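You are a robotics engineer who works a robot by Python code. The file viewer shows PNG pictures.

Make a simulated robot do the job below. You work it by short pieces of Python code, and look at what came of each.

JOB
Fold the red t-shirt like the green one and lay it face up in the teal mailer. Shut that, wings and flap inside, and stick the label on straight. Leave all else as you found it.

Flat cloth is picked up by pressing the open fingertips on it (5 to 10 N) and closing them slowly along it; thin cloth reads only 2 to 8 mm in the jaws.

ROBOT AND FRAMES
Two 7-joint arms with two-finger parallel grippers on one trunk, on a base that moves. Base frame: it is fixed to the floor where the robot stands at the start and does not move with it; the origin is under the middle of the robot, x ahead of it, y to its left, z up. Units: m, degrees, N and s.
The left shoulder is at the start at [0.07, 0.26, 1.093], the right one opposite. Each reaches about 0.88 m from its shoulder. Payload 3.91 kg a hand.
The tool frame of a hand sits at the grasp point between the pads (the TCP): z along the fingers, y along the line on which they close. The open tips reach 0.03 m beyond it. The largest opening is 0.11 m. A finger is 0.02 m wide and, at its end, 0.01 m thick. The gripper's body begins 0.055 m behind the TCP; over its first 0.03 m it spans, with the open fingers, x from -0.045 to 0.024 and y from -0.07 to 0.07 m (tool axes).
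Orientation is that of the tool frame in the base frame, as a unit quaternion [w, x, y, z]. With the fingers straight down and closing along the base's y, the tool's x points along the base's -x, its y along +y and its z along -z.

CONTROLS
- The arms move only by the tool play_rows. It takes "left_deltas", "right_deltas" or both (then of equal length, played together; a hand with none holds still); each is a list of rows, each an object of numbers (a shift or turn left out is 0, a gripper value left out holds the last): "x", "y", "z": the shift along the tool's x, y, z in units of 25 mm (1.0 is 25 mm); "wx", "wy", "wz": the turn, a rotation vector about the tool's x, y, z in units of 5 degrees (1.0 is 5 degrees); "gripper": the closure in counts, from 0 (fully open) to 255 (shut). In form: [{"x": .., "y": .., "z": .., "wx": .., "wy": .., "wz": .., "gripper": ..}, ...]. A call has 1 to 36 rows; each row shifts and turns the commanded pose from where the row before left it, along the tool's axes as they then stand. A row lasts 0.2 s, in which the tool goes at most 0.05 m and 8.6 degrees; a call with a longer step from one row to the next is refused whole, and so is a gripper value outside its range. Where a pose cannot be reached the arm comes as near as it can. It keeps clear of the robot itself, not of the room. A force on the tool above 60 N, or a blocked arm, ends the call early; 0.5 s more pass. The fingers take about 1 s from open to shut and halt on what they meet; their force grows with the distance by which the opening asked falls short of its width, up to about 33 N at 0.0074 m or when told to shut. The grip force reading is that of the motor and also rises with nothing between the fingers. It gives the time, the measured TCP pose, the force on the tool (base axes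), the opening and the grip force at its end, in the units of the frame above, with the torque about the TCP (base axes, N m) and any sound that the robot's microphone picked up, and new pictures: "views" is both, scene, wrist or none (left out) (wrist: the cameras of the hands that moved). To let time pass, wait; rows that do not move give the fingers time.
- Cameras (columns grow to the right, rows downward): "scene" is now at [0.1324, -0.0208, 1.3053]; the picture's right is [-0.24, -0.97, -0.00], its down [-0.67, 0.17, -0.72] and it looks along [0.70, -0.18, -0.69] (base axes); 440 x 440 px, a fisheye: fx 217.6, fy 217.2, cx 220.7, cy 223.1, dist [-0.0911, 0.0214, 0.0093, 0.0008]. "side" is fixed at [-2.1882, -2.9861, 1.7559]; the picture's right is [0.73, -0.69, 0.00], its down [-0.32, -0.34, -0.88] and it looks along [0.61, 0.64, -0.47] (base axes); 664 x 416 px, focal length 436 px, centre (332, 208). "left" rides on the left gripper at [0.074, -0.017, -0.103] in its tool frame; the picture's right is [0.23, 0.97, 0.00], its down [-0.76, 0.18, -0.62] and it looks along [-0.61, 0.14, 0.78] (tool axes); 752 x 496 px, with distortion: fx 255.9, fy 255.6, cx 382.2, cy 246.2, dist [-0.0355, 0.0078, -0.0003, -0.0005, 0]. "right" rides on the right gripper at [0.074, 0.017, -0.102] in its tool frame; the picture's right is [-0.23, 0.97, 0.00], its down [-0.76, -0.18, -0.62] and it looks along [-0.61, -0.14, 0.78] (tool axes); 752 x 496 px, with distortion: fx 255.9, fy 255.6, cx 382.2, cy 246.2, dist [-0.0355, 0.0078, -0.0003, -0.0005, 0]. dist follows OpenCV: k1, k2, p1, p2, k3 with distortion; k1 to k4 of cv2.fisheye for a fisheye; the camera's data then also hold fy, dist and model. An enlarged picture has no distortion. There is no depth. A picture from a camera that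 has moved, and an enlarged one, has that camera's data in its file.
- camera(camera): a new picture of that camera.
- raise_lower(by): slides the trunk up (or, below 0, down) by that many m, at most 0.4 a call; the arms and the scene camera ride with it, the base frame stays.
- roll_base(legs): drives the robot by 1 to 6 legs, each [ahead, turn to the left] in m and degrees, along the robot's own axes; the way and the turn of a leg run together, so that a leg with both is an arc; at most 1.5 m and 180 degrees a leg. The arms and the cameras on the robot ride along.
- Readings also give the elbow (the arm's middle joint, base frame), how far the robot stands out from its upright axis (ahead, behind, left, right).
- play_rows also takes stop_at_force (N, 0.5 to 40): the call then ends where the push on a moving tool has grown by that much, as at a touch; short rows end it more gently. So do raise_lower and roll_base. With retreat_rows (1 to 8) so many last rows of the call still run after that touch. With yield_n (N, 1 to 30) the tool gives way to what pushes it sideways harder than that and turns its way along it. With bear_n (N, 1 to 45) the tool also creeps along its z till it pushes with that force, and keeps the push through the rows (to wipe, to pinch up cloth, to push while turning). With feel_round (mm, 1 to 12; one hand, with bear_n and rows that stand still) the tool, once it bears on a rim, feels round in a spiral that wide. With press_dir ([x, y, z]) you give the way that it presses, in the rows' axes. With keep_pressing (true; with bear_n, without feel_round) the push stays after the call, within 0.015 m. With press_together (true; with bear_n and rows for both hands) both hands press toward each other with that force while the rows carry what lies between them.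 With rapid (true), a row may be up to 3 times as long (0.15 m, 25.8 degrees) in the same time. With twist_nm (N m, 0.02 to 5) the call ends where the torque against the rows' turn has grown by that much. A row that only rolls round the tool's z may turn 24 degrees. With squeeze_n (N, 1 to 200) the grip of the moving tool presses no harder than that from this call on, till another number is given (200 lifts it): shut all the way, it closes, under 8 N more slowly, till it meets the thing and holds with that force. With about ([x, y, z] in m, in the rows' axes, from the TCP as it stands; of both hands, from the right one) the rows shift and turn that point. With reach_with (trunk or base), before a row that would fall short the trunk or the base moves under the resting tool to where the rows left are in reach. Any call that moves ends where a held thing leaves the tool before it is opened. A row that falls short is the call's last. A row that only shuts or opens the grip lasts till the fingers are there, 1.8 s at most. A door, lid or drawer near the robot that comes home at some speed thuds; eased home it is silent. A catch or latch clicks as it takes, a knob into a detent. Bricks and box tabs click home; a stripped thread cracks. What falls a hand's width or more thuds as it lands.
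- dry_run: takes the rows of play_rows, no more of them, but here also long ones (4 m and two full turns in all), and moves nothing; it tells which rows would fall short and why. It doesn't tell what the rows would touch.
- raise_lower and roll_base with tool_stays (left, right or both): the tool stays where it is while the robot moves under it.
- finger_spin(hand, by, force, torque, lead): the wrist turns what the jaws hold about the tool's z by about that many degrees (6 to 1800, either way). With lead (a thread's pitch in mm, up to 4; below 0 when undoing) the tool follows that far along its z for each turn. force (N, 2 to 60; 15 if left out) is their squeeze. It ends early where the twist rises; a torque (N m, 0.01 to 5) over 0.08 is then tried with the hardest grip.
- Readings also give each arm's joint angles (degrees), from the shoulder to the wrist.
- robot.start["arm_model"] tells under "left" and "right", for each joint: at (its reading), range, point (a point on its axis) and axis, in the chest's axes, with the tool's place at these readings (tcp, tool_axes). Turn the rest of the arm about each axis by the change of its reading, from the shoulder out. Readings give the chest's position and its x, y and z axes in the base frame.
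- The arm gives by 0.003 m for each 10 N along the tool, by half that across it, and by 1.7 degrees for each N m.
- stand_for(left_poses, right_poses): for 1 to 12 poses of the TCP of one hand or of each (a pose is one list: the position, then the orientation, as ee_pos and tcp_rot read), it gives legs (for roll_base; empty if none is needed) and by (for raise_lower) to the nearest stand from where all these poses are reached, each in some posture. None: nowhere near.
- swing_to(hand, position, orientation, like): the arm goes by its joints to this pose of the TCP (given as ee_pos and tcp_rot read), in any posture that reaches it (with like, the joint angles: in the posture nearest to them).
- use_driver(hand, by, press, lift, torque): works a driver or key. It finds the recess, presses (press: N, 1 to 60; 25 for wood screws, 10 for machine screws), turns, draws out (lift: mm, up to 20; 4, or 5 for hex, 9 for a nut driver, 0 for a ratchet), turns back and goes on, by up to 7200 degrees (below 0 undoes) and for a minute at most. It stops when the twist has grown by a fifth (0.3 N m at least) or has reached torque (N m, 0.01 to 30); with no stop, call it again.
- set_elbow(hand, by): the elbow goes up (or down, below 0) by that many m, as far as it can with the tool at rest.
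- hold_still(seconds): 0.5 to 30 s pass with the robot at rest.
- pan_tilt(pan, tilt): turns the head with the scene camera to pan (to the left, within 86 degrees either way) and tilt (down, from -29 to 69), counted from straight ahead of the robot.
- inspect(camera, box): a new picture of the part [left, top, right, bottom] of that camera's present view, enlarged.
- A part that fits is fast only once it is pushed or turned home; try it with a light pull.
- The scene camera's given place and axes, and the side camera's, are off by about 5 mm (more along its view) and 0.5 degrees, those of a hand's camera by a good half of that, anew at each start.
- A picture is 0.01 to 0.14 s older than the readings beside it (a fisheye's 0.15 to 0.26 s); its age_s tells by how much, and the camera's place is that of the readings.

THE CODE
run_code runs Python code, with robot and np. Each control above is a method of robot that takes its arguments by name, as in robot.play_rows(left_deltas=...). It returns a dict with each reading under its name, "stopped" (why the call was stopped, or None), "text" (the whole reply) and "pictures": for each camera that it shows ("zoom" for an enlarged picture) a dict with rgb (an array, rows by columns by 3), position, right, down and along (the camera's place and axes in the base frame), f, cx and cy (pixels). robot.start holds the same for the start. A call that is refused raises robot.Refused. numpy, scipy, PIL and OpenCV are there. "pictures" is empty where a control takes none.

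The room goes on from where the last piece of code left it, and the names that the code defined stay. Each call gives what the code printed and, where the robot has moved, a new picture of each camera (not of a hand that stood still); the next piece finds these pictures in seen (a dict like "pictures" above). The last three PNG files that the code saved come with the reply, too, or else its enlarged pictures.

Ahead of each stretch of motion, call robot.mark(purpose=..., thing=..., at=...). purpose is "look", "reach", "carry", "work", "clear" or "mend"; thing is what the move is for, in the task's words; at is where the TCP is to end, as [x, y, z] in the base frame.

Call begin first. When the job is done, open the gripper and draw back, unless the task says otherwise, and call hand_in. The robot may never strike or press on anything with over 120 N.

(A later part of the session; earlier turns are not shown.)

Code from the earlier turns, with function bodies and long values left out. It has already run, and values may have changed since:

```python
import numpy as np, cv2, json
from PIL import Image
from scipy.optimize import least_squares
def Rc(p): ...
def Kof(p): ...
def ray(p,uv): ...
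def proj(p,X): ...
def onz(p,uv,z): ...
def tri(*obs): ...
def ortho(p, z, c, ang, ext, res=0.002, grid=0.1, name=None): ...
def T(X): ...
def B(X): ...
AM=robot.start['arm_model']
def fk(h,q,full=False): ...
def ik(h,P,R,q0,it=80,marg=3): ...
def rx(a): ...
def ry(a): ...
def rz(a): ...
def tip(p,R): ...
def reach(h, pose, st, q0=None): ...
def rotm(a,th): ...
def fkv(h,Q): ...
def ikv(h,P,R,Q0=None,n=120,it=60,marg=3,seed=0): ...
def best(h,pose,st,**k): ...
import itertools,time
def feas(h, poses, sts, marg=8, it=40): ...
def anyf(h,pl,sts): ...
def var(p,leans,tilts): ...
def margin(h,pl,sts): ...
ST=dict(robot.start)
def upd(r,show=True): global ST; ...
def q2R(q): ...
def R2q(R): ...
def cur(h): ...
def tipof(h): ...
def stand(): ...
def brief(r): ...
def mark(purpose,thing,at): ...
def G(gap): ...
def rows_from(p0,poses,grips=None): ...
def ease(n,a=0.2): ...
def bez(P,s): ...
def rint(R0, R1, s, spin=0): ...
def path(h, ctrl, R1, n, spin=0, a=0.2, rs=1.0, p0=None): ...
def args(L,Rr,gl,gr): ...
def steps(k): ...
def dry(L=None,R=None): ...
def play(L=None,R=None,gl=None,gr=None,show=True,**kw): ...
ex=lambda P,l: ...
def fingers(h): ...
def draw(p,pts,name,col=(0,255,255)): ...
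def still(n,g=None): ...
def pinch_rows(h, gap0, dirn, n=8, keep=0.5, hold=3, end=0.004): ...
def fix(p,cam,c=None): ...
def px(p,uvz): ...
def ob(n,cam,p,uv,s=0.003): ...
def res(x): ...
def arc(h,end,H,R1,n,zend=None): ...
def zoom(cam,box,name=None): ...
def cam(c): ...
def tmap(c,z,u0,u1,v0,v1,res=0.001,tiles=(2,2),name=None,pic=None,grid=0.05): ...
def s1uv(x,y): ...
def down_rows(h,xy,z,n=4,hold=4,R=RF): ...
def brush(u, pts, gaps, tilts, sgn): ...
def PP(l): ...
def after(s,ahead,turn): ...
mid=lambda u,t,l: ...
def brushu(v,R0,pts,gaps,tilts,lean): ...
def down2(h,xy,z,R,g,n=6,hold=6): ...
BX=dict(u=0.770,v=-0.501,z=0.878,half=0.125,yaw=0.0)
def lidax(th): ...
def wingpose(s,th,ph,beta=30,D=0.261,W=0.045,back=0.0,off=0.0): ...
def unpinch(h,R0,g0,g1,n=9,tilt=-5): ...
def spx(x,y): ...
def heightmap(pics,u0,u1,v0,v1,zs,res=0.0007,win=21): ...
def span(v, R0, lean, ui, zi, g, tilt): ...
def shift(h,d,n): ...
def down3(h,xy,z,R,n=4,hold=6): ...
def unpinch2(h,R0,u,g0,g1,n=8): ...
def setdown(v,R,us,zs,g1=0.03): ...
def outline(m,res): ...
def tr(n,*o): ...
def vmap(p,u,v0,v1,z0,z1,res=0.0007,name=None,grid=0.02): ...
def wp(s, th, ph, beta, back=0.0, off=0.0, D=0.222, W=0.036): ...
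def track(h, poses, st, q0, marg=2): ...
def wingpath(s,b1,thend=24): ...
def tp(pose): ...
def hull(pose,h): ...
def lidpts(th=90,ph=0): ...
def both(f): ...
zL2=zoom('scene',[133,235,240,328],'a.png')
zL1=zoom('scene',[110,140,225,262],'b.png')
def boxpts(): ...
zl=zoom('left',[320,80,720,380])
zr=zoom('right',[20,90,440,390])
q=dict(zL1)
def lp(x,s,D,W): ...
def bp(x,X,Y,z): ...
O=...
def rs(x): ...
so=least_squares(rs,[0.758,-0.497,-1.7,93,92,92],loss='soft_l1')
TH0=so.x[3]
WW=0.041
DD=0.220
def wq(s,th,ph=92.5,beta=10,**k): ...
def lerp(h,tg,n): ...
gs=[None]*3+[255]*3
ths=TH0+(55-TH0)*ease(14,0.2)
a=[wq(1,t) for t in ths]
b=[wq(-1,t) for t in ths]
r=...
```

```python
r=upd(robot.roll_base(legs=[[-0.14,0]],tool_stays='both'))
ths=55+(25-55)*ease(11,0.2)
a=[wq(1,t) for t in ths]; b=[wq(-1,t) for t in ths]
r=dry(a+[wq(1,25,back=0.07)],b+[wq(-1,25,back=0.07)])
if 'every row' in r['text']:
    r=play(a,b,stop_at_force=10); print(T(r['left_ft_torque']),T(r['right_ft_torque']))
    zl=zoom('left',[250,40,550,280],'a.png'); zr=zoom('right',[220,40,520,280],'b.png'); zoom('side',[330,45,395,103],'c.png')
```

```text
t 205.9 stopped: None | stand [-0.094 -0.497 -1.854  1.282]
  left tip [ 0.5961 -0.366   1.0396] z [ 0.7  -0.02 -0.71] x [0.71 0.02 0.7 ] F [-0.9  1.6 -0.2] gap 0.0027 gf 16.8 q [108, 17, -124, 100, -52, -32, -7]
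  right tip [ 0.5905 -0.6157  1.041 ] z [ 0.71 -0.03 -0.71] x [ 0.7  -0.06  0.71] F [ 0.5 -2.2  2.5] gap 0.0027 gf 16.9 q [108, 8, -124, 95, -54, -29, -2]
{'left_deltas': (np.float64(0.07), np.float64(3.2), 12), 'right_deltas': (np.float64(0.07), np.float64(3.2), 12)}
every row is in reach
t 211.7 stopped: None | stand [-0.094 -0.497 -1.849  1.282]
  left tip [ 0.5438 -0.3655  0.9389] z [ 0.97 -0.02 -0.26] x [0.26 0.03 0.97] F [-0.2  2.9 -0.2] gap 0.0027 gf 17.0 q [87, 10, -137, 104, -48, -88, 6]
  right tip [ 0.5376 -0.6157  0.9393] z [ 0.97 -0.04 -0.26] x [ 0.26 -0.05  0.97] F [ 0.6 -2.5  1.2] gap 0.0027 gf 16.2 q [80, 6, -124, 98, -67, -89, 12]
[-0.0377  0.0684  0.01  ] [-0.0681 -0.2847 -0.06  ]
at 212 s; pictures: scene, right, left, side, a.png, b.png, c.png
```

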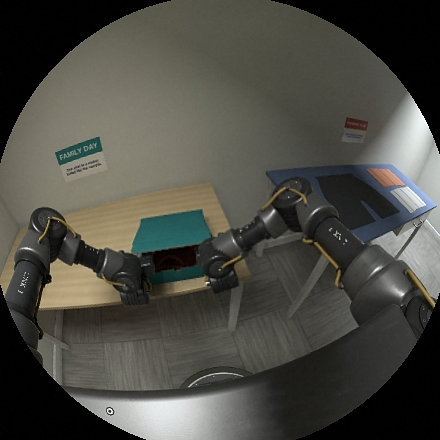

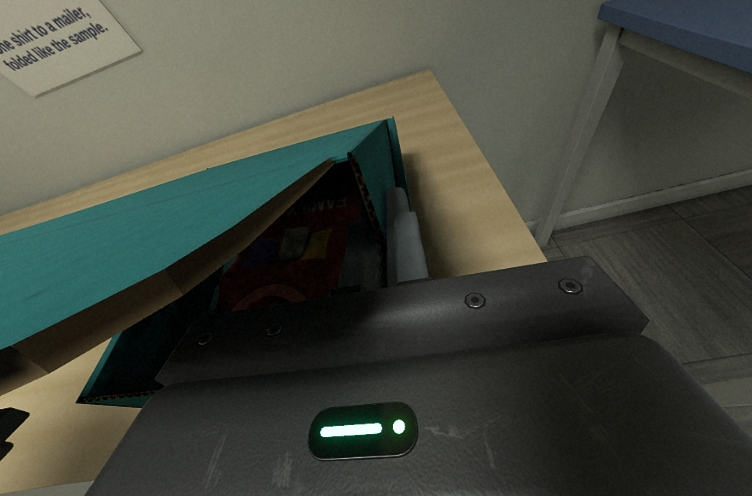

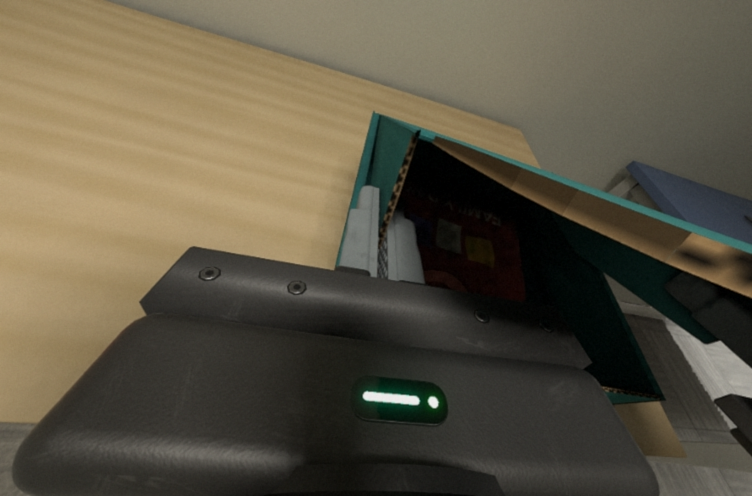

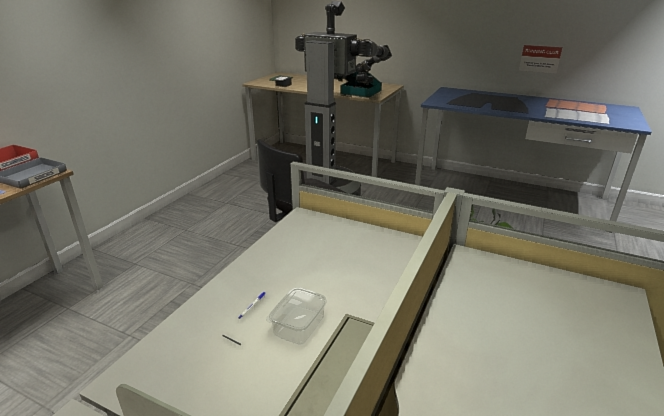

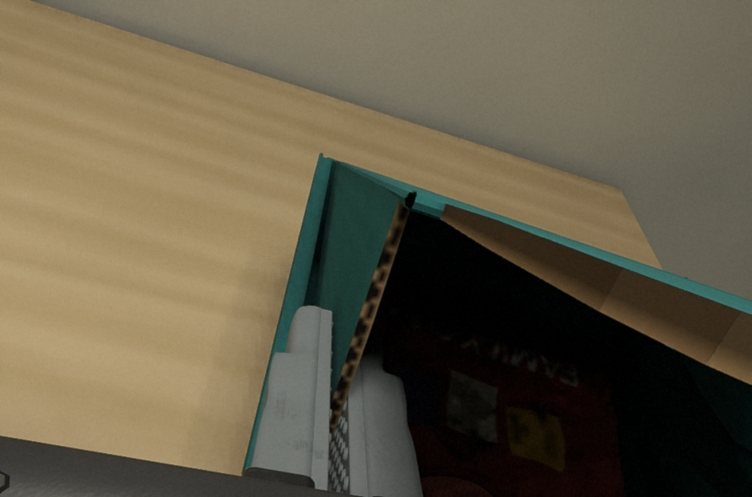

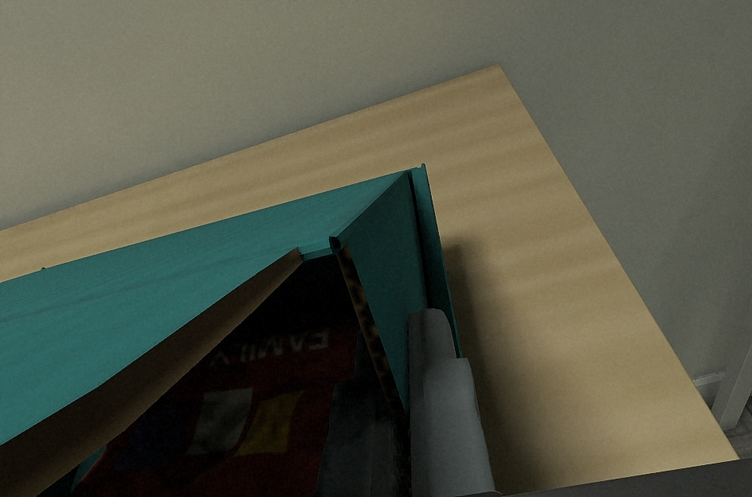

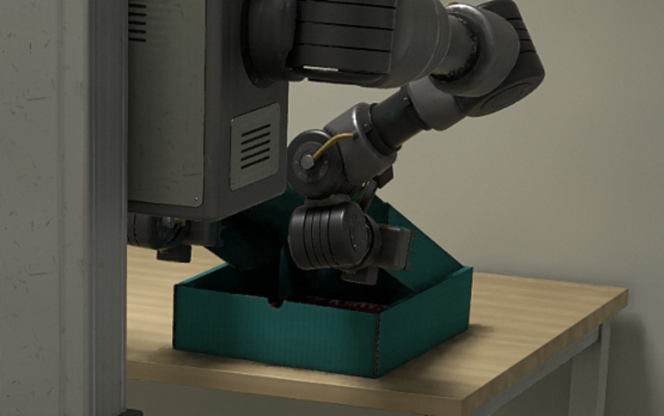

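```python
def lidP(th,D,l,n,s=1):
    d,nin,e=lidax(th); return np.array([BX['u'],BX['v'],BX['z']])+d*D+e*s*(BX['half']+l)+nin*n
def sidepose(th,back=0.0,gam=40,D=0.215,n=0.033):
    d,nin,e=lidax(th); g=np.radians(gam); z=-np.cos(g)*e-np.sin(g)*d; x=np.cos(g)*d-np.sin(g)*e; R=np.array([x,np.cross(z,x),z]).T
    return tip(lidP(th,D,-0.020,n)-z*back,R)
def gpts(pose,h,gap):
    p,R=pose; sy=-0.017 if h=='left' else 0.017; L=np.linspace; P={}
    def bx(x0,x1,y0,y1,z0,z1,n=5): return np.array(list(itertools.product(L(x0,x1,n),L(y0,y1,n+2),L(z0,z1,n))))
    P['fing']=np.vstack([bx(-.01,.01,s*gap/2,s*(gap/2+t),z0,z1,4) for s in(1,-1) for t,z0,z1 in((0.01,0.018,0.03),(0.018,-0.055,0.018))])
    P['rail']=bx(-.045,.024,-.07,.07,-.085,-.055,9); P['house']=np.vstack([bx(-.032,.032,-.074,.074,-.125,-.075,7),bx(-.062,-.03,-.025,.025,-.125,-.08)])
    P['cam']=bx(.052,.096,sy-.02,sy+.02,-.125,-.081); P['wrist']=bx(-.045,.045,-.05,.05,-.24,-.125)
    return {k:p+v@R.T for k,v in P.items()}
def mailer(th,phf=0):
    L=np.linspace; d,nin,e=lidax(th); H=np.array([BX['u'],BX['v'],BX['z']]); f=np.radians(phf); P={}
    P['lid']=np.array([H+d*a+e*b for a in L(0,.289,60) for b in L(-.127,.127,52)])
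    P['flap']=np.array([H+d*.289+(np.cos(f)*d+np.sin(f)*nin)*a+e*b for a in L(0,.072,20) for b in L(-.123,.123,60)])
    P['wing']=np.array([H+d*a+nin*w+e*s*(.127+.06*w) for s in(1,-1) for w in L(0,.07,18) for a in L(max(.002,w*1.7*w/.07),.283-.357*w,50)])
    Rb=rz(BX['yaw']); H0=np.array([BX['u'],BX['v'],0])
    P['wall']=np.array([H0+Rb@np.array([x,y,0])+[0,0,z] for z in L(.80,.881,15) for x,y in [(x,s*y) for x in L(-.294,0,70) for s in(1,-1) for y in(.13,.139)]+[(-.294,y) for y in L(-.139,.139,70)]])
    return P
from scipy.spatial import cKDTree
def clear(poses,h,gaps,th,phf=0):
    M={k:cKDTree(v) for k,v in mailer(th,phf).items()}
    for i,(P,g) in enumerate(zip(poses,gaps)):
        Gp=gpts(P,h,g); ds=sorted((t.query(v)[0].min(),k,m_) for k,v in Gp.items() for m_,t in M.items())
        print(i,tp(P).round(3),round(g,3),[(round(x*1000),k,m_) for x,k,m_ in ds[:3]],'zmin %.3f'%min(v[:,2].min() for v in Gp.values()))
w0=[wq(1,25,back=0.0)]*2+[wq(1,25,back=x) for x in(0.008,0.024,0.044,0.064,0.078)]
pre=sidepose(25,0.055)
a=w0+path('left',[lidP(25,0.315,0.035,0.05),lidP(25,0.29,0.07,0.036),tp(pre)],pre[1],14,a=0.1,rs=0.92,p0=w0[-1])+[sidepose(25,x) for x in(0.045,0.03,0.015,0.004,0)]
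ga=[0.016]*9+list(np.linspace(0.025,0.089,8))+[0.089]*9
clear(a,'left',ga,25); r=dry(a,None)
```

```text
0 [ 0.544 -0.365  0.939] 0.016 [(2, 'cam', 'flap'), (2, 'fing', 'wing'), (25, 'house', 'flap')] zmin 0.907
1 [ 0.544 -0.365  0.939] 0.016 [(2, 'cam', 'flap'), (2, 'fing', 'wing'), (25, 'house', 'flap')] zmin 0.907
2 [ 0.536 -0.365  0.941] 0.016 [(2, 'cam', 'flap'), (2, 'fing', 'wing'), (26, 'house', 'flap')] zmin 0.909
3 [ 0.521 -0.365  0.945] 0.016 [(2, 'fing', 'wing'), (4, 'cam', 'flap'), (29, 'house', 'flap')] zmin 0.913
4 [ 0.502 -0.364  0.95 ] 0.016 [(2, 'fing', 'wing'), (23, 'cam', 'flap'), (34, 'house', 'flap')] zmin 0.918
5 [ 0.482 -0.364  0.955] 0.016 [(16, 'fing', 'wing'), (41, 'rail', 'flap'), (41, 'fing', 'lid')] zmin 0.923
6 [ 0.469 -0.364  0.959] 0.016 [(30, 'fing', 'wing'), (44, 'fing', 'flap'), (45, 'fing', 'lid')] zmin 0.927
7 [ 0.468 -0.36   0.96 ] 0.016 [(32, 'fing', 'wing'), (44, 'fing', 'flap'), (46, 'fing', 'lid')] zmin 0.926
8 [ 0.466 -0.352  0.962] 0.016 [(35, 'fing', 'wing'), (45, 'fing', 'flap'), (47, 'fing', 'lid')] zmin 0.921
9 [ 0.465 -0.345  0.964] 0.025 [(38, 'fing', 'wing'), (46, 'fing', 'flap'), (49, 'fing', 'lid')] zmin 0.917
10 [ 0.466 -0.337  0.966] 0.034 [(40, 'fing', 'wing'), (49, 'fing', 'flap'), (52, 'fing', 'lid')] zmin 0.914
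11 [ 0.468 -0.329  0.967] 0.043 [(41, 'fing', 'wing'), (52, 'fing', 'flap'), (55, 'fing', 'lid')] zmin 0.908
12 [ 0.473 -0.323  0.968] 0.052 [(42, 'fing', 'wing'), (57, 'fing', 'flap'), (58, 'fing', 'lid')] zmin 0.904
13 [ 0.479 -0.318  0.969] 0.062 [(40, 'fing', 'wing'), (56, 'fing', 'wall'), (60, 'fing', 'lid')] zmin 0.901
14 [ 0.487 -0.316  0.968] 0.071 [(37, 'fing', 'wing'), (50, 'fing', 'wall'), (59, 'fing', 'lid')] zmin 0.899
15 [ 0.494 -0.318  0.967] 0.08 [(33, 'fing', 'wing'), (43, 'fing', 'wall'), (55, 'fing', 'lid')] zmin 0.898
16 [ 0.501 -0.321  0.965] 0.089 [(29, 'fing', 'wing'), (38, 'fing', 'wall'), (49, 'fing', 'lid')] zmin 0.898
17 [ 0.508 -0.326  0.963] 0.089 [(24, 'fing', 'wing'), (37, 'fing', 'wall'), (39, 'fing', 'lid')] zmin 0.900
18 [ 0.513 -0.332  0.962] 0.089 [(21, 'fing', 'wing'), (29, 'fing', 'lid'), (35, 'fing', 'wall')] zmin 0.904
19 [ 0.518 -0.337  0.96 ] 0.089 [(17, 'fing', 'wing'), (22, 'fing', 'lid'), (32, 'fing', 'wall')] zmin 0.903
20 [ 0.521 -0.341  0.959] 0.089 [(14, 'fing', 'wing'), (19, 'fing', 'lid'), (30, 'fing', 'wall')] zmin 0.902
21 [ 0.526 -0.348  0.956] 0.089 [(8, 'fing', 'wing'), (14, 'fing', 'lid'), (24, 'fing', 'wall')] zmin 0.900
22 [ 0.535 -0.36   0.952] 0.089 [(8, 'fing', 'wing'), (12, 'fing', 'lid'), (16, 'fing', 'wall')] zmin 0.895
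23 [ 0.543 -0.372  0.948] 0.089 [(8, 'fing', 'wing'), (11, 'fing', 'wall'), (12, 'fing', 'lid')] zmin 0.891
24 [ 0.549 -0.38   0.945] 0.089 [(8, 'fing', 'wing'), (9, 'fing', 'wall'), (11, 'cam', 'flap')] zmin 0.888
25 [ 0.551 -0.384  0.944] 0.089 [(8, 'fing', 'wing'), (8, 'cam', 'flap'), (10, 'fing', 'wall')] zmin 0.887
{'left_deltas': (np.float64(0.02), np.float64(8.3), 26)}
left hand would fall short: row 7, 8, 9, 10, 11, 12, 13, 14, 15, 16, 17, 18, 19 (row 7: the arm would meet the robot's body; short by 0.007 m and 0.0 degrees; another posture of the arm reaches the last pose; with reach_with the robot looks for a place from which the rows are in reach)
at 212 s; pictures: scene, side
```

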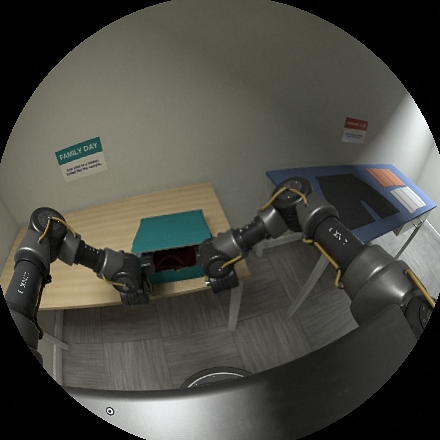

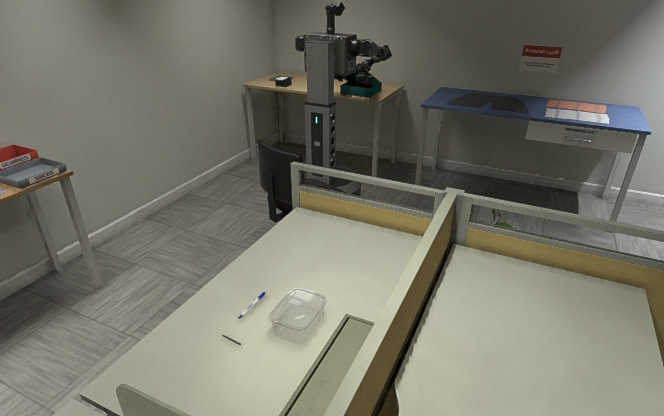

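```python
import inspect as _i
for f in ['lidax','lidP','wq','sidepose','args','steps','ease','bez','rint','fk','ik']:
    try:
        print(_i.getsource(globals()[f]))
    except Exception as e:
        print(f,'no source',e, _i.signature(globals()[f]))
pl=cam('left');pr=cam('right');ps=cam('scene')
Image.fromarray(np.vstack([pl['rgb'],pr['rgb']])).save('w.png')
Image.fromarray(ps['rgb']).resize((880,880),Image.LANCZOS).save('s.png')
z=zoom('side',[300,20,420,120],'side.png')
print({k:v for k,v in ST.items() if k!='text'})
```

```text
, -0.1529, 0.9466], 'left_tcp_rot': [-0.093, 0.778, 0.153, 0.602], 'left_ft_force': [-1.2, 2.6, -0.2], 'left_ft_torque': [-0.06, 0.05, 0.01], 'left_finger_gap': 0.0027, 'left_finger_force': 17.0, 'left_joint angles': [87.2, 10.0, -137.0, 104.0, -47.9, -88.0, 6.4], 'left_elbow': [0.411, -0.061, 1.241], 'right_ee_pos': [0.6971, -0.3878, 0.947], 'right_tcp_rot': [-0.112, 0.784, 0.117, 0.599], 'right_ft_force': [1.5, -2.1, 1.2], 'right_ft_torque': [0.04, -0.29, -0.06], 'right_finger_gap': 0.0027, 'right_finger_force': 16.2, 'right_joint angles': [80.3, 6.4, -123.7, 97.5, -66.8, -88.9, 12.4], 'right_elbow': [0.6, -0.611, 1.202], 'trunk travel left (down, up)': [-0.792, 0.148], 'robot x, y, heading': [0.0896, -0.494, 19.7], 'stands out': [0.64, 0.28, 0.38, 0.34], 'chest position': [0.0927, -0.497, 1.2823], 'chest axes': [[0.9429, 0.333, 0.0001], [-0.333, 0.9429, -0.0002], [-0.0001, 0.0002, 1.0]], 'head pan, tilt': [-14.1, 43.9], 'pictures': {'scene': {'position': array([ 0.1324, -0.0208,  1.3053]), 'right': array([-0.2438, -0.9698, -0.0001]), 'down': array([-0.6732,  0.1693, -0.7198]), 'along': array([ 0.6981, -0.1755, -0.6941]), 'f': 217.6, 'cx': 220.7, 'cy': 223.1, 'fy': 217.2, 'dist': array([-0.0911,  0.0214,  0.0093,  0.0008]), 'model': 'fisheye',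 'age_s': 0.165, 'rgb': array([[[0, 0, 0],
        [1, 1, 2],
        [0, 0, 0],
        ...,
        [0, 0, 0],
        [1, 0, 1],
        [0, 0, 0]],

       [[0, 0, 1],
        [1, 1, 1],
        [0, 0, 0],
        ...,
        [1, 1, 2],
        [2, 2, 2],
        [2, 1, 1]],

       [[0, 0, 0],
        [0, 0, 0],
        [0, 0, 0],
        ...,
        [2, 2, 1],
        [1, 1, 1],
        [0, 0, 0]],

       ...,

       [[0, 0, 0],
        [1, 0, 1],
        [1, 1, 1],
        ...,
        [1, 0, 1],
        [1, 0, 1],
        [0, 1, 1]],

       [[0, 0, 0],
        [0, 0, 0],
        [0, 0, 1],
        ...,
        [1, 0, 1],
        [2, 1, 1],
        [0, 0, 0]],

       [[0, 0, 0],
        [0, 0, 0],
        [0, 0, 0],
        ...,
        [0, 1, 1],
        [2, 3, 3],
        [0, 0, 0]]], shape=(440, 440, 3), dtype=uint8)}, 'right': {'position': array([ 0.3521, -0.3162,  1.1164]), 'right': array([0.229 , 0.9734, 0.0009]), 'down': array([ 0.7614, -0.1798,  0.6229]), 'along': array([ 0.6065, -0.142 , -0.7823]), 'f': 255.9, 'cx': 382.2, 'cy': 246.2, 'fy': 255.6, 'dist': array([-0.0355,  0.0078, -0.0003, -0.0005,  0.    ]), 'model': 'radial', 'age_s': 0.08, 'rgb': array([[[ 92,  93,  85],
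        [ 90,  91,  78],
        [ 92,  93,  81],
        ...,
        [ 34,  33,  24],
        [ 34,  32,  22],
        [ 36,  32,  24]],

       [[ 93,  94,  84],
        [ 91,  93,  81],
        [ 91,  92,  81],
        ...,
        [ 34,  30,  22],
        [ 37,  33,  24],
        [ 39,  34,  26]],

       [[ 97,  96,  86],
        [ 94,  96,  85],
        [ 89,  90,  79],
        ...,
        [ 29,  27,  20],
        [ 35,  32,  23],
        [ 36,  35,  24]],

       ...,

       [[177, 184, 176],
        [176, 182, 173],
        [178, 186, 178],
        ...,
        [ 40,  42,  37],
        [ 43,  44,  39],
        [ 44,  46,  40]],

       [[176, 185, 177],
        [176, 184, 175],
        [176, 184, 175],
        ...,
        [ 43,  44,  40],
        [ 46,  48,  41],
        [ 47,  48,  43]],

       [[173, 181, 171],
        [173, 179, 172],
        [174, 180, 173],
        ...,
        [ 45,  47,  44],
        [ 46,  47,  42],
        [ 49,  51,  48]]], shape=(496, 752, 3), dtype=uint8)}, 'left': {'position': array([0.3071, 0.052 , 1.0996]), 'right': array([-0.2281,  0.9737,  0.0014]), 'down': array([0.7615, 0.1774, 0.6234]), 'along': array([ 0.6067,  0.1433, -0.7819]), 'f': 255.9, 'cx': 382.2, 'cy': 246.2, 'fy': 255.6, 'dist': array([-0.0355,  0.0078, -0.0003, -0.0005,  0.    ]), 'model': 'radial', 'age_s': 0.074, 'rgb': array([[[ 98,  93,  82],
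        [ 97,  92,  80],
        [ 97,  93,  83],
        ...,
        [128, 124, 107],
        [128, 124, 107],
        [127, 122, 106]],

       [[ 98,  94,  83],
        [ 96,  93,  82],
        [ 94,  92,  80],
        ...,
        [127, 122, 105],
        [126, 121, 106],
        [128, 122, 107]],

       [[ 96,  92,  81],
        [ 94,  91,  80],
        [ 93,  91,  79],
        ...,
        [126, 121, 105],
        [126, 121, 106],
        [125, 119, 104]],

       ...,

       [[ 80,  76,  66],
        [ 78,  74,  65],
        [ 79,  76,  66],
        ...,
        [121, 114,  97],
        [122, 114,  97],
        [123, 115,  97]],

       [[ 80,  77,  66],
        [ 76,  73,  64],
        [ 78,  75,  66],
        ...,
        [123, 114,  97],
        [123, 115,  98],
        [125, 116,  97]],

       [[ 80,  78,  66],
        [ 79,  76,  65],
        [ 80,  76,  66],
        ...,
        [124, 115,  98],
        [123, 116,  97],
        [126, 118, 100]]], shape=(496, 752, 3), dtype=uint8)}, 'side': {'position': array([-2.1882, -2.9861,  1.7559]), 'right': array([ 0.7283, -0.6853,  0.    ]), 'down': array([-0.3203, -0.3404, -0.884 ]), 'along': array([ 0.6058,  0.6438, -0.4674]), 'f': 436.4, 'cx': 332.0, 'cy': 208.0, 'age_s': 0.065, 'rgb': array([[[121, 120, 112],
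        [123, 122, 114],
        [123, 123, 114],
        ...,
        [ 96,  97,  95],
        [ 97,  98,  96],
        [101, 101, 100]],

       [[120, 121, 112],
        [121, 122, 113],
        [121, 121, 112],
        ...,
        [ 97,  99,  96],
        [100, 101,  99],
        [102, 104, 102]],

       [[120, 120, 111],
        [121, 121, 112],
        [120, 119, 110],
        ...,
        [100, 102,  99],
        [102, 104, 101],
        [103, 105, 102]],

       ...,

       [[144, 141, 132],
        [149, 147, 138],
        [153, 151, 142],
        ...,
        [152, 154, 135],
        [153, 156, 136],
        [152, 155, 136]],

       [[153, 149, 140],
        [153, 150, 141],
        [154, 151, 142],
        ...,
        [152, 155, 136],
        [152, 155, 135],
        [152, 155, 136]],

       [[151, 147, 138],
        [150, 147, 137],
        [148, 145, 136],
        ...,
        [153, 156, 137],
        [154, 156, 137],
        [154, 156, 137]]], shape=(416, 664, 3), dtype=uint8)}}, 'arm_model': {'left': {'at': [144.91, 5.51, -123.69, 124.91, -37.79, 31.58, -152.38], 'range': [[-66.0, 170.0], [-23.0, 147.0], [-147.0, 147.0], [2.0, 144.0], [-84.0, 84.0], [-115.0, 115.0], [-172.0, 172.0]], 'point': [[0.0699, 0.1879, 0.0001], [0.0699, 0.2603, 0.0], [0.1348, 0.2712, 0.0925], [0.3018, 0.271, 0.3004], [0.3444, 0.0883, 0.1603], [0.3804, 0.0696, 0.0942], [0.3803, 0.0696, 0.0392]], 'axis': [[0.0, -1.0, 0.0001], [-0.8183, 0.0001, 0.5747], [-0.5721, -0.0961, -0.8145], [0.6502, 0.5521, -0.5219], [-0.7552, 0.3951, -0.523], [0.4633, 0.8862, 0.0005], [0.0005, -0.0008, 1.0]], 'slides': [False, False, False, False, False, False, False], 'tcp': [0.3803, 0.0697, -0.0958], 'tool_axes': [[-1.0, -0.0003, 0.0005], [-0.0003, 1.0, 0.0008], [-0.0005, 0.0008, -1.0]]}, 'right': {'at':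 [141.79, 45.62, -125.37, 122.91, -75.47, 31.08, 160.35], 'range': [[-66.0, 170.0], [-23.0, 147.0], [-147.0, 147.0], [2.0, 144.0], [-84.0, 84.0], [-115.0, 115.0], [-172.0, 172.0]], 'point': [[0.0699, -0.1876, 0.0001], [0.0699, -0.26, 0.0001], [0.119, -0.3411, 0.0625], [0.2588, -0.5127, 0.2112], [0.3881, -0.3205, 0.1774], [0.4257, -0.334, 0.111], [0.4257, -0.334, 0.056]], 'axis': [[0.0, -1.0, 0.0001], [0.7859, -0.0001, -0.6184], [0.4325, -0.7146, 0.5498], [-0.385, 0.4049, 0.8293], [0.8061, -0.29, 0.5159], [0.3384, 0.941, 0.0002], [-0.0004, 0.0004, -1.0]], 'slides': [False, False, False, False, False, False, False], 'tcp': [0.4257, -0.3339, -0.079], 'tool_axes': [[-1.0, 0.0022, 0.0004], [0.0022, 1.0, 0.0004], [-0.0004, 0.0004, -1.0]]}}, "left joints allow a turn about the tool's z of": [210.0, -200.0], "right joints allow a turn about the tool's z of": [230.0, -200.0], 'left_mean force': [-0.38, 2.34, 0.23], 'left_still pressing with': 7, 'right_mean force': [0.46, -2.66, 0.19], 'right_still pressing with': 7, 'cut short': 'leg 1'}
at 212 s; pictures: w.png, s.png, side.png
```

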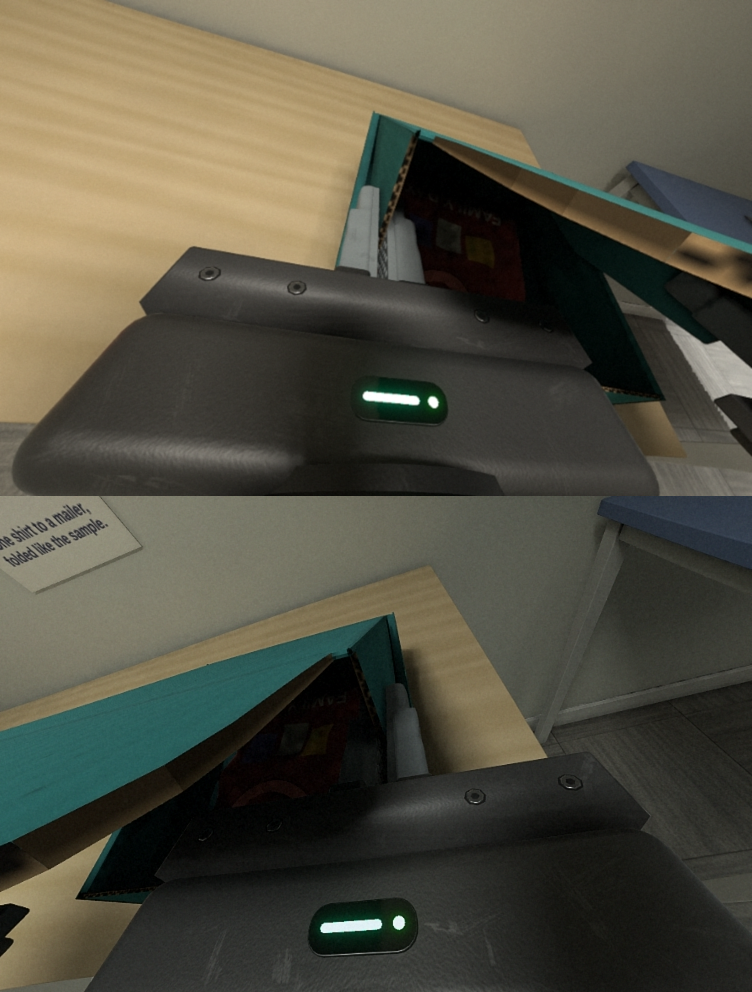

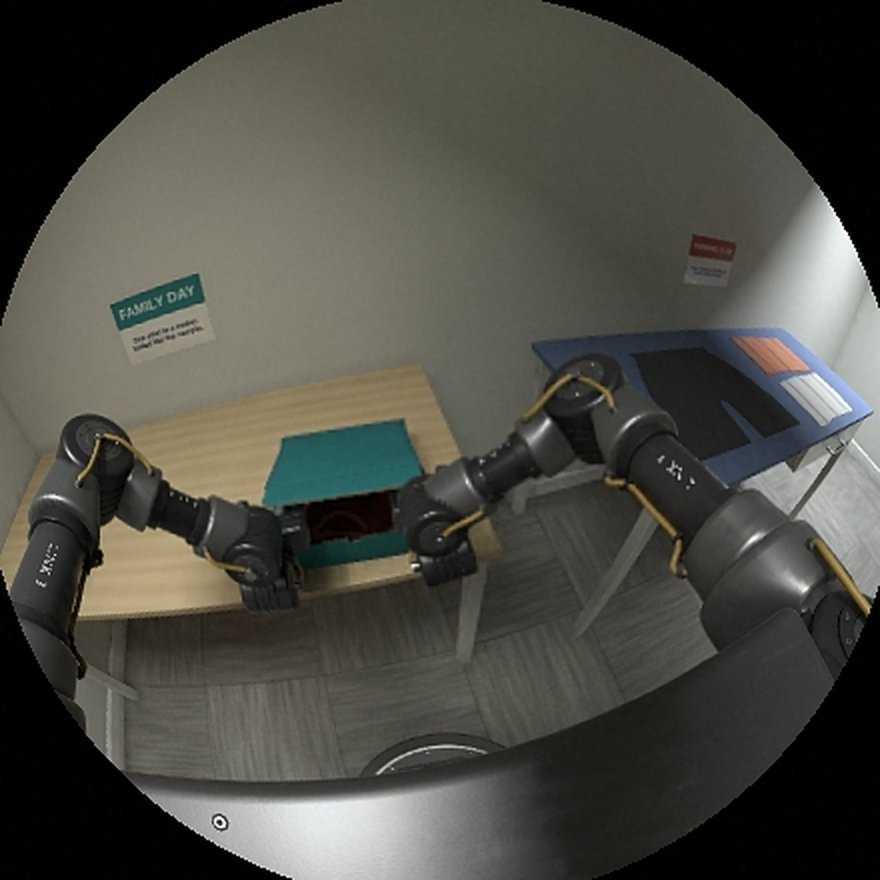

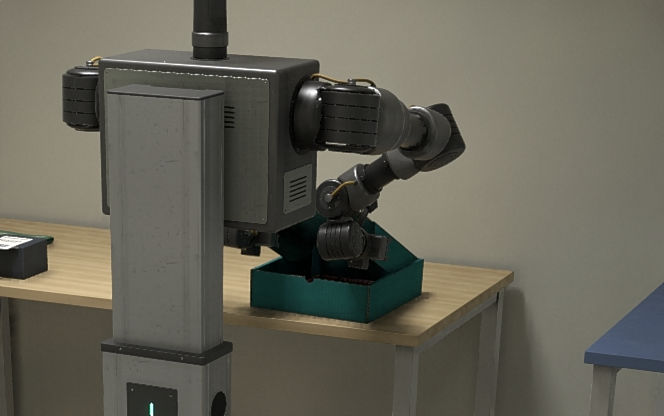

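```python
print(len(a),ga)
for P in a: print(tp(P).round(3),P[1][:,2].round(2))
```

```text
26 [0.016, 0.016, 0.016, 0.016, 0.016, 0.016, 0.016, 0.016, 0.016, np.float64(0.025), np.float64(0.03414285714285714), np.float64(0.04328571428571429), np.float64(0.052428571428571435), np.float64(0.061571428571428576), np.float64(0.07071428571428573), np.float64(0.07985714285714286), np.float64(0.089), 0.089, 0.089, 0.089, 0.089, 0.089, 0.089, 0.089, 0.089, 0.089]
[ 0.544 -0.365  0.939] [ 0.97 -0.02 -0.26]
[ 0.544 -0.365  0.939] [ 0.97 -0.02 -0.26]
[ 0.536 -0.365  0.941] [ 0.97 -0.02 -0.26]
[ 0.521 -0.365  0.945] [ 0.97 -0.02 -0.26]
[ 0.502 -0.364  0.95 ] [ 0.97 -0.02 -0.26]
[ 0.482 -0.364  0.955] [ 0.97 -0.02 -0.26]
[ 0.469 -0.364  0.959] [ 0.97 -0.02 -0.26]
[ 0.468 -0.36   0.96 ] [ 0.97 -0.05 -0.24]
[ 0.466 -0.352  0.962] [ 0.97 -0.13 -0.2 ]
[ 0.465 -0.345  0.964] [ 0.97 -0.2  -0.16]
[ 0.466 -0.337  0.966] [ 0.95 -0.28 -0.14]
[ 0.468 -0.329  0.967] [ 0.93 -0.35 -0.12]
[ 0.473 -0.323  0.968] [ 0.9  -0.43 -0.12]
[ 0.479 -0.318  0.969] [ 0.86 -0.5  -0.12]
[ 0.487 -0.316  0.968] [ 0.81 -0.57 -0.13]
[ 0.494 -0.318  0.967] [ 0.76 -0.63 -0.15]
[ 0.501 -0.321  0.965] [ 0.71 -0.69 -0.17]
[ 0.508 -0.326  0.963] [ 0.65 -0.73 -0.21]
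[ 0.513 -0.332  0.962] [ 0.59 -0.77 -0.25]
[ 0.518 -0.337  0.96 ] [ 0.56 -0.78 -0.27]
[ 0.521 -0.341  0.959] [ 0.56 -0.78 -0.27]
[ 0.526 -0.348  0.956] [ 0.56 -0.78 -0.27]
[ 0.535 -0.36   0.952] [ 0.56 -0.78 -0.27]
[ 0.543 -0.372  0.948] [ 0.56 -0.78 -0.27]
[ 0.549 -0.38   0.945] [ 0.56 -0.78 -0.27]
[ 0.551 -0.384  0.944] [ 0.56 -0.78 -0.27]
at 212 s; pictures: none, as the robot has not moved
```

```python
st=stand(); print(st)
for b in (0.055,0.062,0.07,0.078,0.1):
    P=wq(1,25,back=b); r=robot.dry_run(left_deltas=rows_from(cur('left'),lerp('left',P,4))); print(b,tp(P).round(3),r['text'][:300].replace('\n',' | '))
o=track('left',a,st,ST['left_joint angles'])
for e,m,q in o[::2]: print(round(e,4),round(m),q.round(0))
def Rp(pitch,yaw=0):
    t=np.radians(pitch); z=np.array([np.cos(t),0,-np.sin(t)]); x=np.array([np.sin(t),0,np.cos(t)]); return rz(yaw)@np.array([x,np.cross(z,x),z]).T
def flapP(th,ph,r,l,off=0):
    d,nin,e=lidax(th); H=np.array([BX['u'],BX['v'],BX['z']]); f=np.radians(ph)
    return H+d*.289+(np.cos(f)*d+np.sin(f)*nin)*r+e*l-off*(np.cos(f)*nin-np.sin(f)*d)
print(cur('right')[1].round(2)); print(Rp(15).round(2))
for du in (0,-0.06,-0.12):
    s2=(st[0]+du,st[1],st[2],st[3]); print('stand',du)
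    print(' L side',best('left',sidepose(25),s2)); print(' L pre',best('left',sidepose(25,0.055),s2))
    print(' R wing',best('right',wq(-1,25),s2)); print(' R back',best('right',wq(-1,25,back=0.1),s2))
    for pitch,yaw in((45,0),(45,25)):
        for ph in(0,60,122): print(' R flap',pitch,yaw,ph,best('right',tip(flapP(25,ph,0.055,-0.04,0.01),Rp(pitch,yaw)),s2))
```

```text
(np.float64(-0.09416808474788985), np.float64(-0.49672392917486297), np.float64(-1.8485233694737484), np.float64(1.2823))
0.055 [ 0.491 -0.364  0.953] every row is in reach
0.062 [ 0.484 -0.364  0.955] every row is in reach
0.07 [ 0.476 -0.364  0.957] every row is in reach
0.078 [ 0.469 -0.364  0.959] left hand would fall short: row 4 (row 4: the arm would meet the robot's body; short by 0.009 m and 0.0 degrees; another posture of the arm reaches the last pose; with reach_with the robot looks for a place from which the rows are in reach)
0.1 [ 0.447 -0.363  0.965] left hand would fall short: row 3, 4 (row 3: the arm would meet the robot's body; short by 0.009 m and 0.0 degrees; another posture of the arm reaches the last pose; with reach_with the robot looks for a place from which the rows are in reach)
0.0 11 [  87.   10. -136.  104.  -49.  -88.    7.]
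0.0 14 [  85.   12. -133.  105.  -52.  -90.    6.]
0.0 17 [  78.   19. -121.  113.  -54.  -98.   -4.]
0.0 11 [  73.   24. -114.  119.  -52. -104.  -14.]
0.0 8 [  79.   21. -126.  120.  -62. -107.   -4.]
0.0 3 [  85.   16. -142.  119.  -72. -112.    8.]
0.0441 2 [  87.   15. -145.  119.  -82. -113.    6.]
0.1074 2 [  88.   14. -145.  122.  -82. -113.   -8.]
0.1661 2 [  89.   12. -145.  124.  -82. -113.  -22.]
0.2193 2 [  90.   11. -145.  127.  -82. -113.  -37.]
0.2323 2 [  90.   10. -145.  126.  -82. -113.  -40.]
0.2365 2 [  89.    8. -145.  123.  -82. -113.  -39.]
0.2427 2 [  88.    5. -145.  119.  -82. -113.  -37.]
[[ 0.26 -0.05  0.97]
 [-0.05 -1.   -0.04]
 [ 0.97 -0.04 -0.26]]
[[ 0.26  0.    0.97]
 [ 0.   -1.    0.  ]
 [ 0.97  0.   -0.26]]
stand 0
 L side ok n=52 marg 31 [ 24.  22. -11.  88. -53.  -9. 140.] elbow z -0.33..-0.06 best -0.31
 L pre ok n=28 marg 27 [ 20.  27.  -7.  96. -56.  -6. 145.] elbow z -0.33..-0.17 best -0.31
 R wing ok n=61 marg 20 [  82.    8. -127.  100.  -50.  -89.   -1.] elbow z -0.37..-0.05 best -0.07
 R back ok n=40 marg 17 [ -2.  -6. -39. 119.  50. -34. 154.] elbow z -0.38..-0.05 best -0.38
 R flap 45 0 0 ok n=35 marg 11 [ 116.  -12. -125.  116.  -69.  -31.   36.] elbow z -0.30..0.18 best 0.14
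 R flap 45 0 60 ok n=38 marg 11 [ 106.  -12. -126.  113.  -73.  -38.   37.] elbow z -0.33..0.12 best 0.08
 R flap 45 0 122 ok n=41 marg 21 [  40.    9.  -62.  105.    4.  -94. -123.] elbow z -0.30..0.09 best -0.28
 R flap 45 25 0 ok n=50 marg 23 [ 101.   13. -109.  121.  -61.  -43.  -13.] elbow z -0.29..0.19 best 0.06
 R flap 45 25 60 ok n=63 marg 25 [  94.   13. -112.  119.  -56.  -50.  -20.] elbow z -0.35..0.13 best 0.01
 R flap 45 25 122 ok n=66 marg 37 [  85.   17. -107.  107.  -45.  -48.  -42.] elbow z -0.35..0.09 best -0.04
stand -0.06
 L side ok n=60 marg 35 [ 35.  22. -19.  72. -49.  -2. 137.] elbow z -0.30..-0.07 best -0.28
 L pre ok n=49 marg 29 [ 30.  28. -16.  82. -51.  -1. 143.] elbow z -0.31..-0.05 best -0.28
 R wing ok n=63 marg 31 [  63.   18. -113.   87.   53.  -67. -115.] elbow z -0.35..-0.02 best -0.18
 R back ok n=40 marg 19 [  83.   14. -127.  111.  -20.  -96.  -32.] elbow z -0.37..-0.03 best -0.07
 R flap 45 0 0 ok n=36 marg 17 [ 111.   -6. -123.  104.  -64.  -31.   19.] elbow z -0.28..0.18 best 0.12
 R flap 45 0 60 ok n=39 marg 18 [  41.    6.  -58.  106.    7.  -97. -130.] elbow z -0.29..0.13 best -0.27
 R flap 45 0 122 ok n=66 marg 28 [  41.    5.  -52.   94.   -7.  -87. -122.] elbow z -0.29..0.08 best -0.27
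 R flap 45 25 0 ok n=54 marg 33 [  99.   15. -108.  109.  -51.  -37.  -30.] elbow z -0.31..0.17 best 0.05
 R flap 45 25 60 ok n=66 marg 37 [  92.   16. -109.  107.  -46.  -43.  -37.] elbow z -0.33..0.12 best 0.00
 R flap 45 25 122 ok n=68 marg 41 [ 79.  18. -97.  95. -43. -42. -59.] elbow z -0.32..0.08 best -0.08
stand -0.12
 L side ok n=69 marg 37 [ 47.  19. -27.  51. -47.   7. 133.] elbow z -0.24..-0.09 best -0.23
 L pre ok n=72 marg 34 [ 41.  26. -24.  64. -50.   6. 138.] elbow z -0.26..-0.06 best -0.24
 R wing ok n=68 marg 39 [  62.   16. -103.   75.   33.  -58. -103.] elbow z -0.32..-0.03 best -0.18
 R back ok n=63 marg 20 [  86.    8. -127.   99.  -46.  -84.   -6.] elbow z -0.36..-0.01 best -0.04
 R flap 45 0 0 ok n=59 marg 20 [ 103.   -1. -115.   90.  -64.  -32.   -1.] elbow z -0.25..0.15 best 0.07
 R flap 45 0 60 ok n=56 marg 25 [  42.    2.  -50.   94.    5.  -89. -136.] elbow z -0.27..0.11 best -0.27
 R flap 45 0 122 ok n=66 marg 28 [ 62.   5. -64.  74. -53. -68. -67.] elbow z -0.27..0.06 best -0.17
 R flap 45 25 0 ok n=68 marg 38 [  98.   15. -108.   96.  -45.  -30.  -42.] elbow z -0.29..0.15 best 0.04
 R flap 45 25 60 ok n=68 marg 40 [  86.   17. -101.   94.  -44.  -37.  -52.] elbow z -0.31..0.10 best -0.03
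 R flap 45 25 122 ok n=67 marg 38 [ 73.  15. -85.  80. -42. -37. -75.] elbow z -0.29..0.06 best -0.11
at 212 s; pictures: scene, side
```

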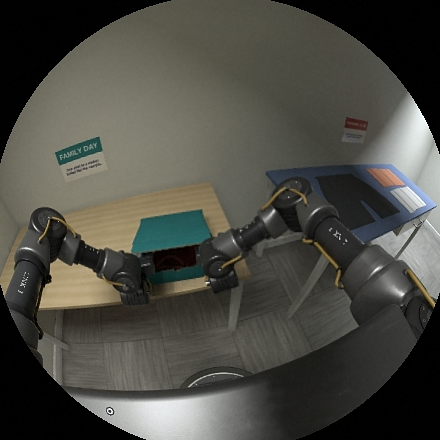

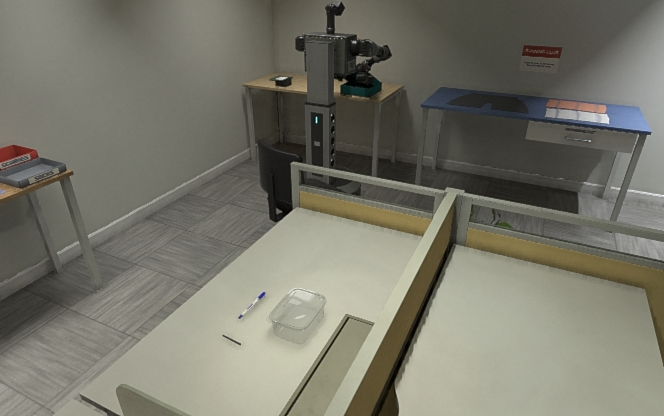

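```python
def sidepose(th,back=0.0,gam=40,D=0.215,n=0.033,far=False,l=-0.020):
    d,nin,e=lidax(th); g=np.radians(gam); z=-np.cos(g)*e-np.sin(g)*d; x=np.cos(g)*d-np.sin(g)*e
    if far: x=-x
    R=np.array([x,np.cross(z,x),z]).T
    return tip(lidP(th,D,l,n)-z*back,R)
def lpath(gam,far,bk=0.066,out=0.05,pre=0.055,n=15,D=0.215):
    p0=cur('left'); z=p0[1][:,2]
    w=[(p0[0]-z*bk*s,p0[1]) for s in (0.12,0.38,0.68,0.92)]
    pe=(p0[0]-z*bk,p0[1]); PP=sidepose(25,pre,gam,D,far=far); PS=sidepose(25,0,gam,D,far=far)
    m=path('left',[tp(pe)+[0,out,0.003],tp(PP)-PS[1][:,2]*0.04,tp(PP)],PP[1],n,a=0.1,p0=pe)
    ap=[sidepose(25,pre*s,gam,D,far=far) for s in (0.75,0.48,0.22,0.06,0)]
    return w+m+ap
import re
for far in (False,True):
  for gam in (30,40,50):
    P=lpath(gam,far); r=robot.dry_run(left_deltas=rows_from(cur('left'),P)); o=track('left',P,st,ST['left_joint angles'])
    print(far,gam,steps(args(P,None,None,None)),r['text'][:260].replace('\n',' | ')); print('    ',round(max(e for e,m,q in o),4),o[-1][2].round(0), best('left',P[-1],st))
```

```text
False 30 {'left_deltas': (np.float64(0.02), np.float64(7.3), 24)} left hand would fall short: row 6, 7, 8, 9, 10, 11, 12, 13, 14, 15, 16, 17, 18, 19 (row 6: the arm would meet the robot's body; short by 0.009 m and 7.0 degrees; another posture of the arm reaches the last pose; with reach_with the robot looks for a place from
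     0.295 [  89.    3. -145.  121.  -82. -113.  -36.] ok n=52 marg 29 [ 32.  29. -26.  78. -49.  11. 143.] elbow z -0.31..-0.08 best -0.27
False 40 {'left_deltas': (np.float64(0.02), np.float64(7.1), 24)} left hand would fall short: row 6, 7, 8, 9, 10, 11, 12, 13, 15, 16, 17, 18, 19 (row 6: the arm would meet the robot's body; short by 0.008 m and 7.0 degrees; another posture of the arm reaches the last pose; with reach_with the robot looks for a place from whi
     0.2439 [  88.    5. -145.  119.  -82. -113.  -37.] ok n=52 marg 31 [ 24.  22. -11.  88. -53.  -9. 140.] elbow z -0.33..-0.06 best -0.31
False 50 {'left_deltas': (np.float64(0.02), np.float64(6.9), 24)} left hand would fall short: row 6, 7, 8, 9, 10, 11, 13, 14, 15, 16, 17, 18, 19 (row 6: the arm would meet the robot's body; short by 0.003 m and 3.0 degrees; another posture of the arm reaches the last pose; with reach_with the robot looks for a place from whi
     0.1943 [  89.    4. -145.  118.  -82. -104.  -38.] ok n=49 marg 34 [ 19.  15.  -5.  96. -50. -24. 137.] elbow z -0.34..-0.05 best -0.34
True 30 {'left_deltas': (np.float64(0.02), np.float64(7.7), 24)} left hand would fall short: row 8, 9, 10, 11, 12, 13, 14, 15, 16, 17, 18, 19, 20, 21, 22, 23 (row 8: joint 3, 5 at its end (1 is at the shoulder); short by 0.005 m and 4.0 degrees; another posture of the arm reaches the last pose; with reach_with the robot loo
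     0.2951 [  89.    3. -145.  121.  -82. -113.  144.] ok n=52 marg 62 [ 42.  40. -58.  82. -22.  19. -20.] elbow z -0.31..-0.08 best -0.22
True 40 {'left_deltas': (np.float64(0.02), np.float64(7.3), 24)} left hand would fall short: row 9, 10, 11, 12, 13, 14, 15, 16, 17, 18, 19, 20, 21, 22, 23 (row 9: joint 3, 5 at its end (1 is at the shoulder); short by 0.008 m and 7.0 degrees; another posture of the arm reaches the last pose; with reach_with the robot looks 
     0.244 [  88.    5. -145.  119.  -82. -113.  143.] ok n=51 marg 53 [ 31.  35. -38.  91. -31.  -0. -27.] elbow z -0.33..-0.06 best -0.26
True 50 {'left_deltas': (np.float64(0.02), np.float64(7.0), 24)} left hand would fall short: row 10, 11, 12, 13, 14, 15, 16, 17, 18, 19, 20, 21, 22, 23 (row 10: joint 3, 5 at its end (1 is at the shoulder); short by 0.008 m and 7.0 degrees; another posture of the arm reaches the last pose; with reach_with the robot looks fo
     0.1943 [  89.    4. -145.  118.  -82. -104.  142.] ok n=52 marg 47 [ 22.  26. -22.  97. -37. -19. -34.] elbow z -0.35..-0.05 best -0.31
at 212 s; pictures: scene, side
```

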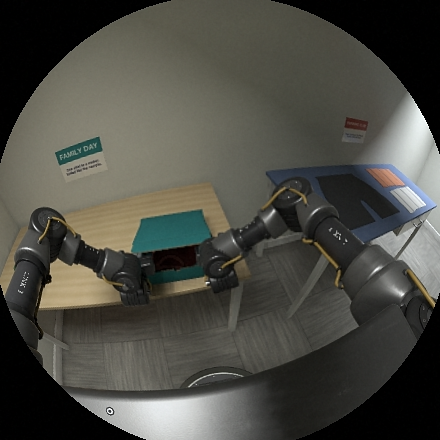

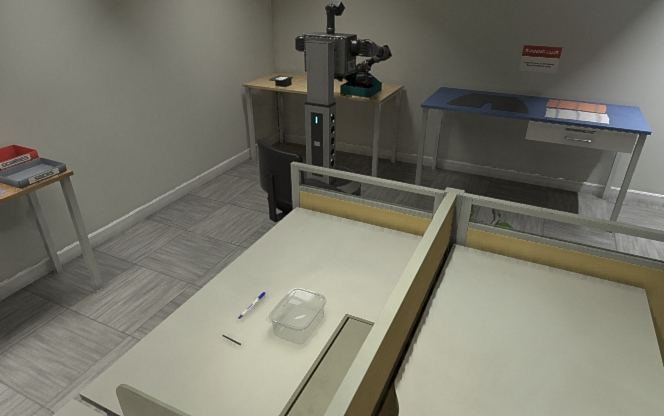

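```python
def selfm(h,pose,st,q0,sgn,step=3,n=150,marg=1):
    # walk the self-motion from q0
    rg=np.array(AM[h]['range']); Rb=rz(st[2]); P=Rb.T@(pose[0]-np.array([st[0],st[1],st[3]])); Rr=Rb.T@pose[1]
    q,_,_=ik(h,P,Rr,q0,marg=marg); out=[]; last=None
    for k in range(n):
        pp,_,pts,axs=fk(h,q,True); J=np.r_[np.cross(axs,pp-pts).T,0.3*axs.T]; nv=np.linalg.svd(J)[2][-1]
        if last is None:
            dz=fk(h,q+nv,True)[2][3,2]-pts[3,2]; nv=nv*np.sign(dz)*sgn
        elif nv@last<0: nv=-nv
        last=nv; q2=q+nv*step
        if (q2<rg[:,0]+marg).any() or (q2>rg[:,1]-marg).any(): break
        q,e,a_=ik(h,P,Rr,q2,it=8,marg=marg); out.append((q.copy(),fk(h,q,True)[2][3]))
    return out
for nm,P in(('wing',wq(1,25)),('back',wq(1,25,back=0.066))):
    o=selfm('left',P,st,ST['left_joint angles'],-1); print(nm,len(o))
    for q,el in o[::8]+[o[-1]]: print('  ',q.round(0),el.round(3))
for far in(True,False):
    q0=[31,35,-38,91,-31,0,-27] if far else [24,22,-11,88,-53,-9,140]
    for sg in(1,):
        o=selfm('left',sidepose(25,far=far),st,q0,sg); print('side',far,sg,len(o))
        for q,el in o[::8]+[o[-1]]: print('  ',q.round(0),el.round(3))
```

```text
wing 15
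   [  87.   10. -136.  104.  -50.  -88.    8.] [ 0.444  0.305 -0.044]
   [  84.    9. -133.  102.  -68.  -88.   23.] [ 0.444  0.295 -0.057]
   [  83.    7. -131.  100.  -81.  -88.   35.] [ 0.443  0.284 -0.068]
back 14
   [  74.   23. -116.  117.  -53. -102.  -11.] [ 0.413  0.38  -0.109]
   [  66.   24. -102.  116.  -71. -104.   -5.] [ 0.395  0.388 -0.15 ]
   [  61.   24.  -94.  115.  -81. -106.   -3.] [ 0.381  0.388 -0.177]
side True 1 50
   [ 32.  36. -40.  91. -29.  -0. -26.] [ 0.258  0.466 -0.258]
   [ 39.  41. -57.  92. -17.   2. -19.] [ 0.274  0.49  -0.223]
   [ 48.  44. -74.  92.  -5.   3. -12.] [ 0.293  0.503 -0.188]
   [ 58.  45. -92.  92.   6.   3.  -5.] [ 0.314  0.506 -0.154]
   [  68.   44. -109.   92.   18.    2.    1.] [ 0.337  0.501 -0.121]
   [  76.   40. -126.   91.   29.   -0.    8.] [ 0.362  0.486 -0.09 ]
   [  83.   35. -143.   89.   41.   -4.   15.] [ 0.387  0.46  -0.062]
   [  84.   34. -145.   89.   43.   -4.   16.] [ 0.39   0.456 -0.059]
side False 1 34
   [ 24.  23. -13.  88. -51.  -8. 141.] [ 0.243  0.399 -0.308]
   [ 28.  31. -28.  90. -38.  -3. 149.] [ 0.249  0.442 -0.281]
   [ 34.  38. -45.  91. -26.   1. 156.] [ 0.262  0.474 -0.248]
   [ 42.  42. -62.  92. -13.   3. 163.] [ 0.279  0.494 -0.213]
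   [ 51.  45. -79.  92.  -2.   3. 170.] [ 0.299  0.505 -0.178]
   [ 52.  45. -81.  92.  -0.   3. 171.] [ 0.302  0.505 -0.174]
at 212 s; pictures: none, as the robot has not moved
```

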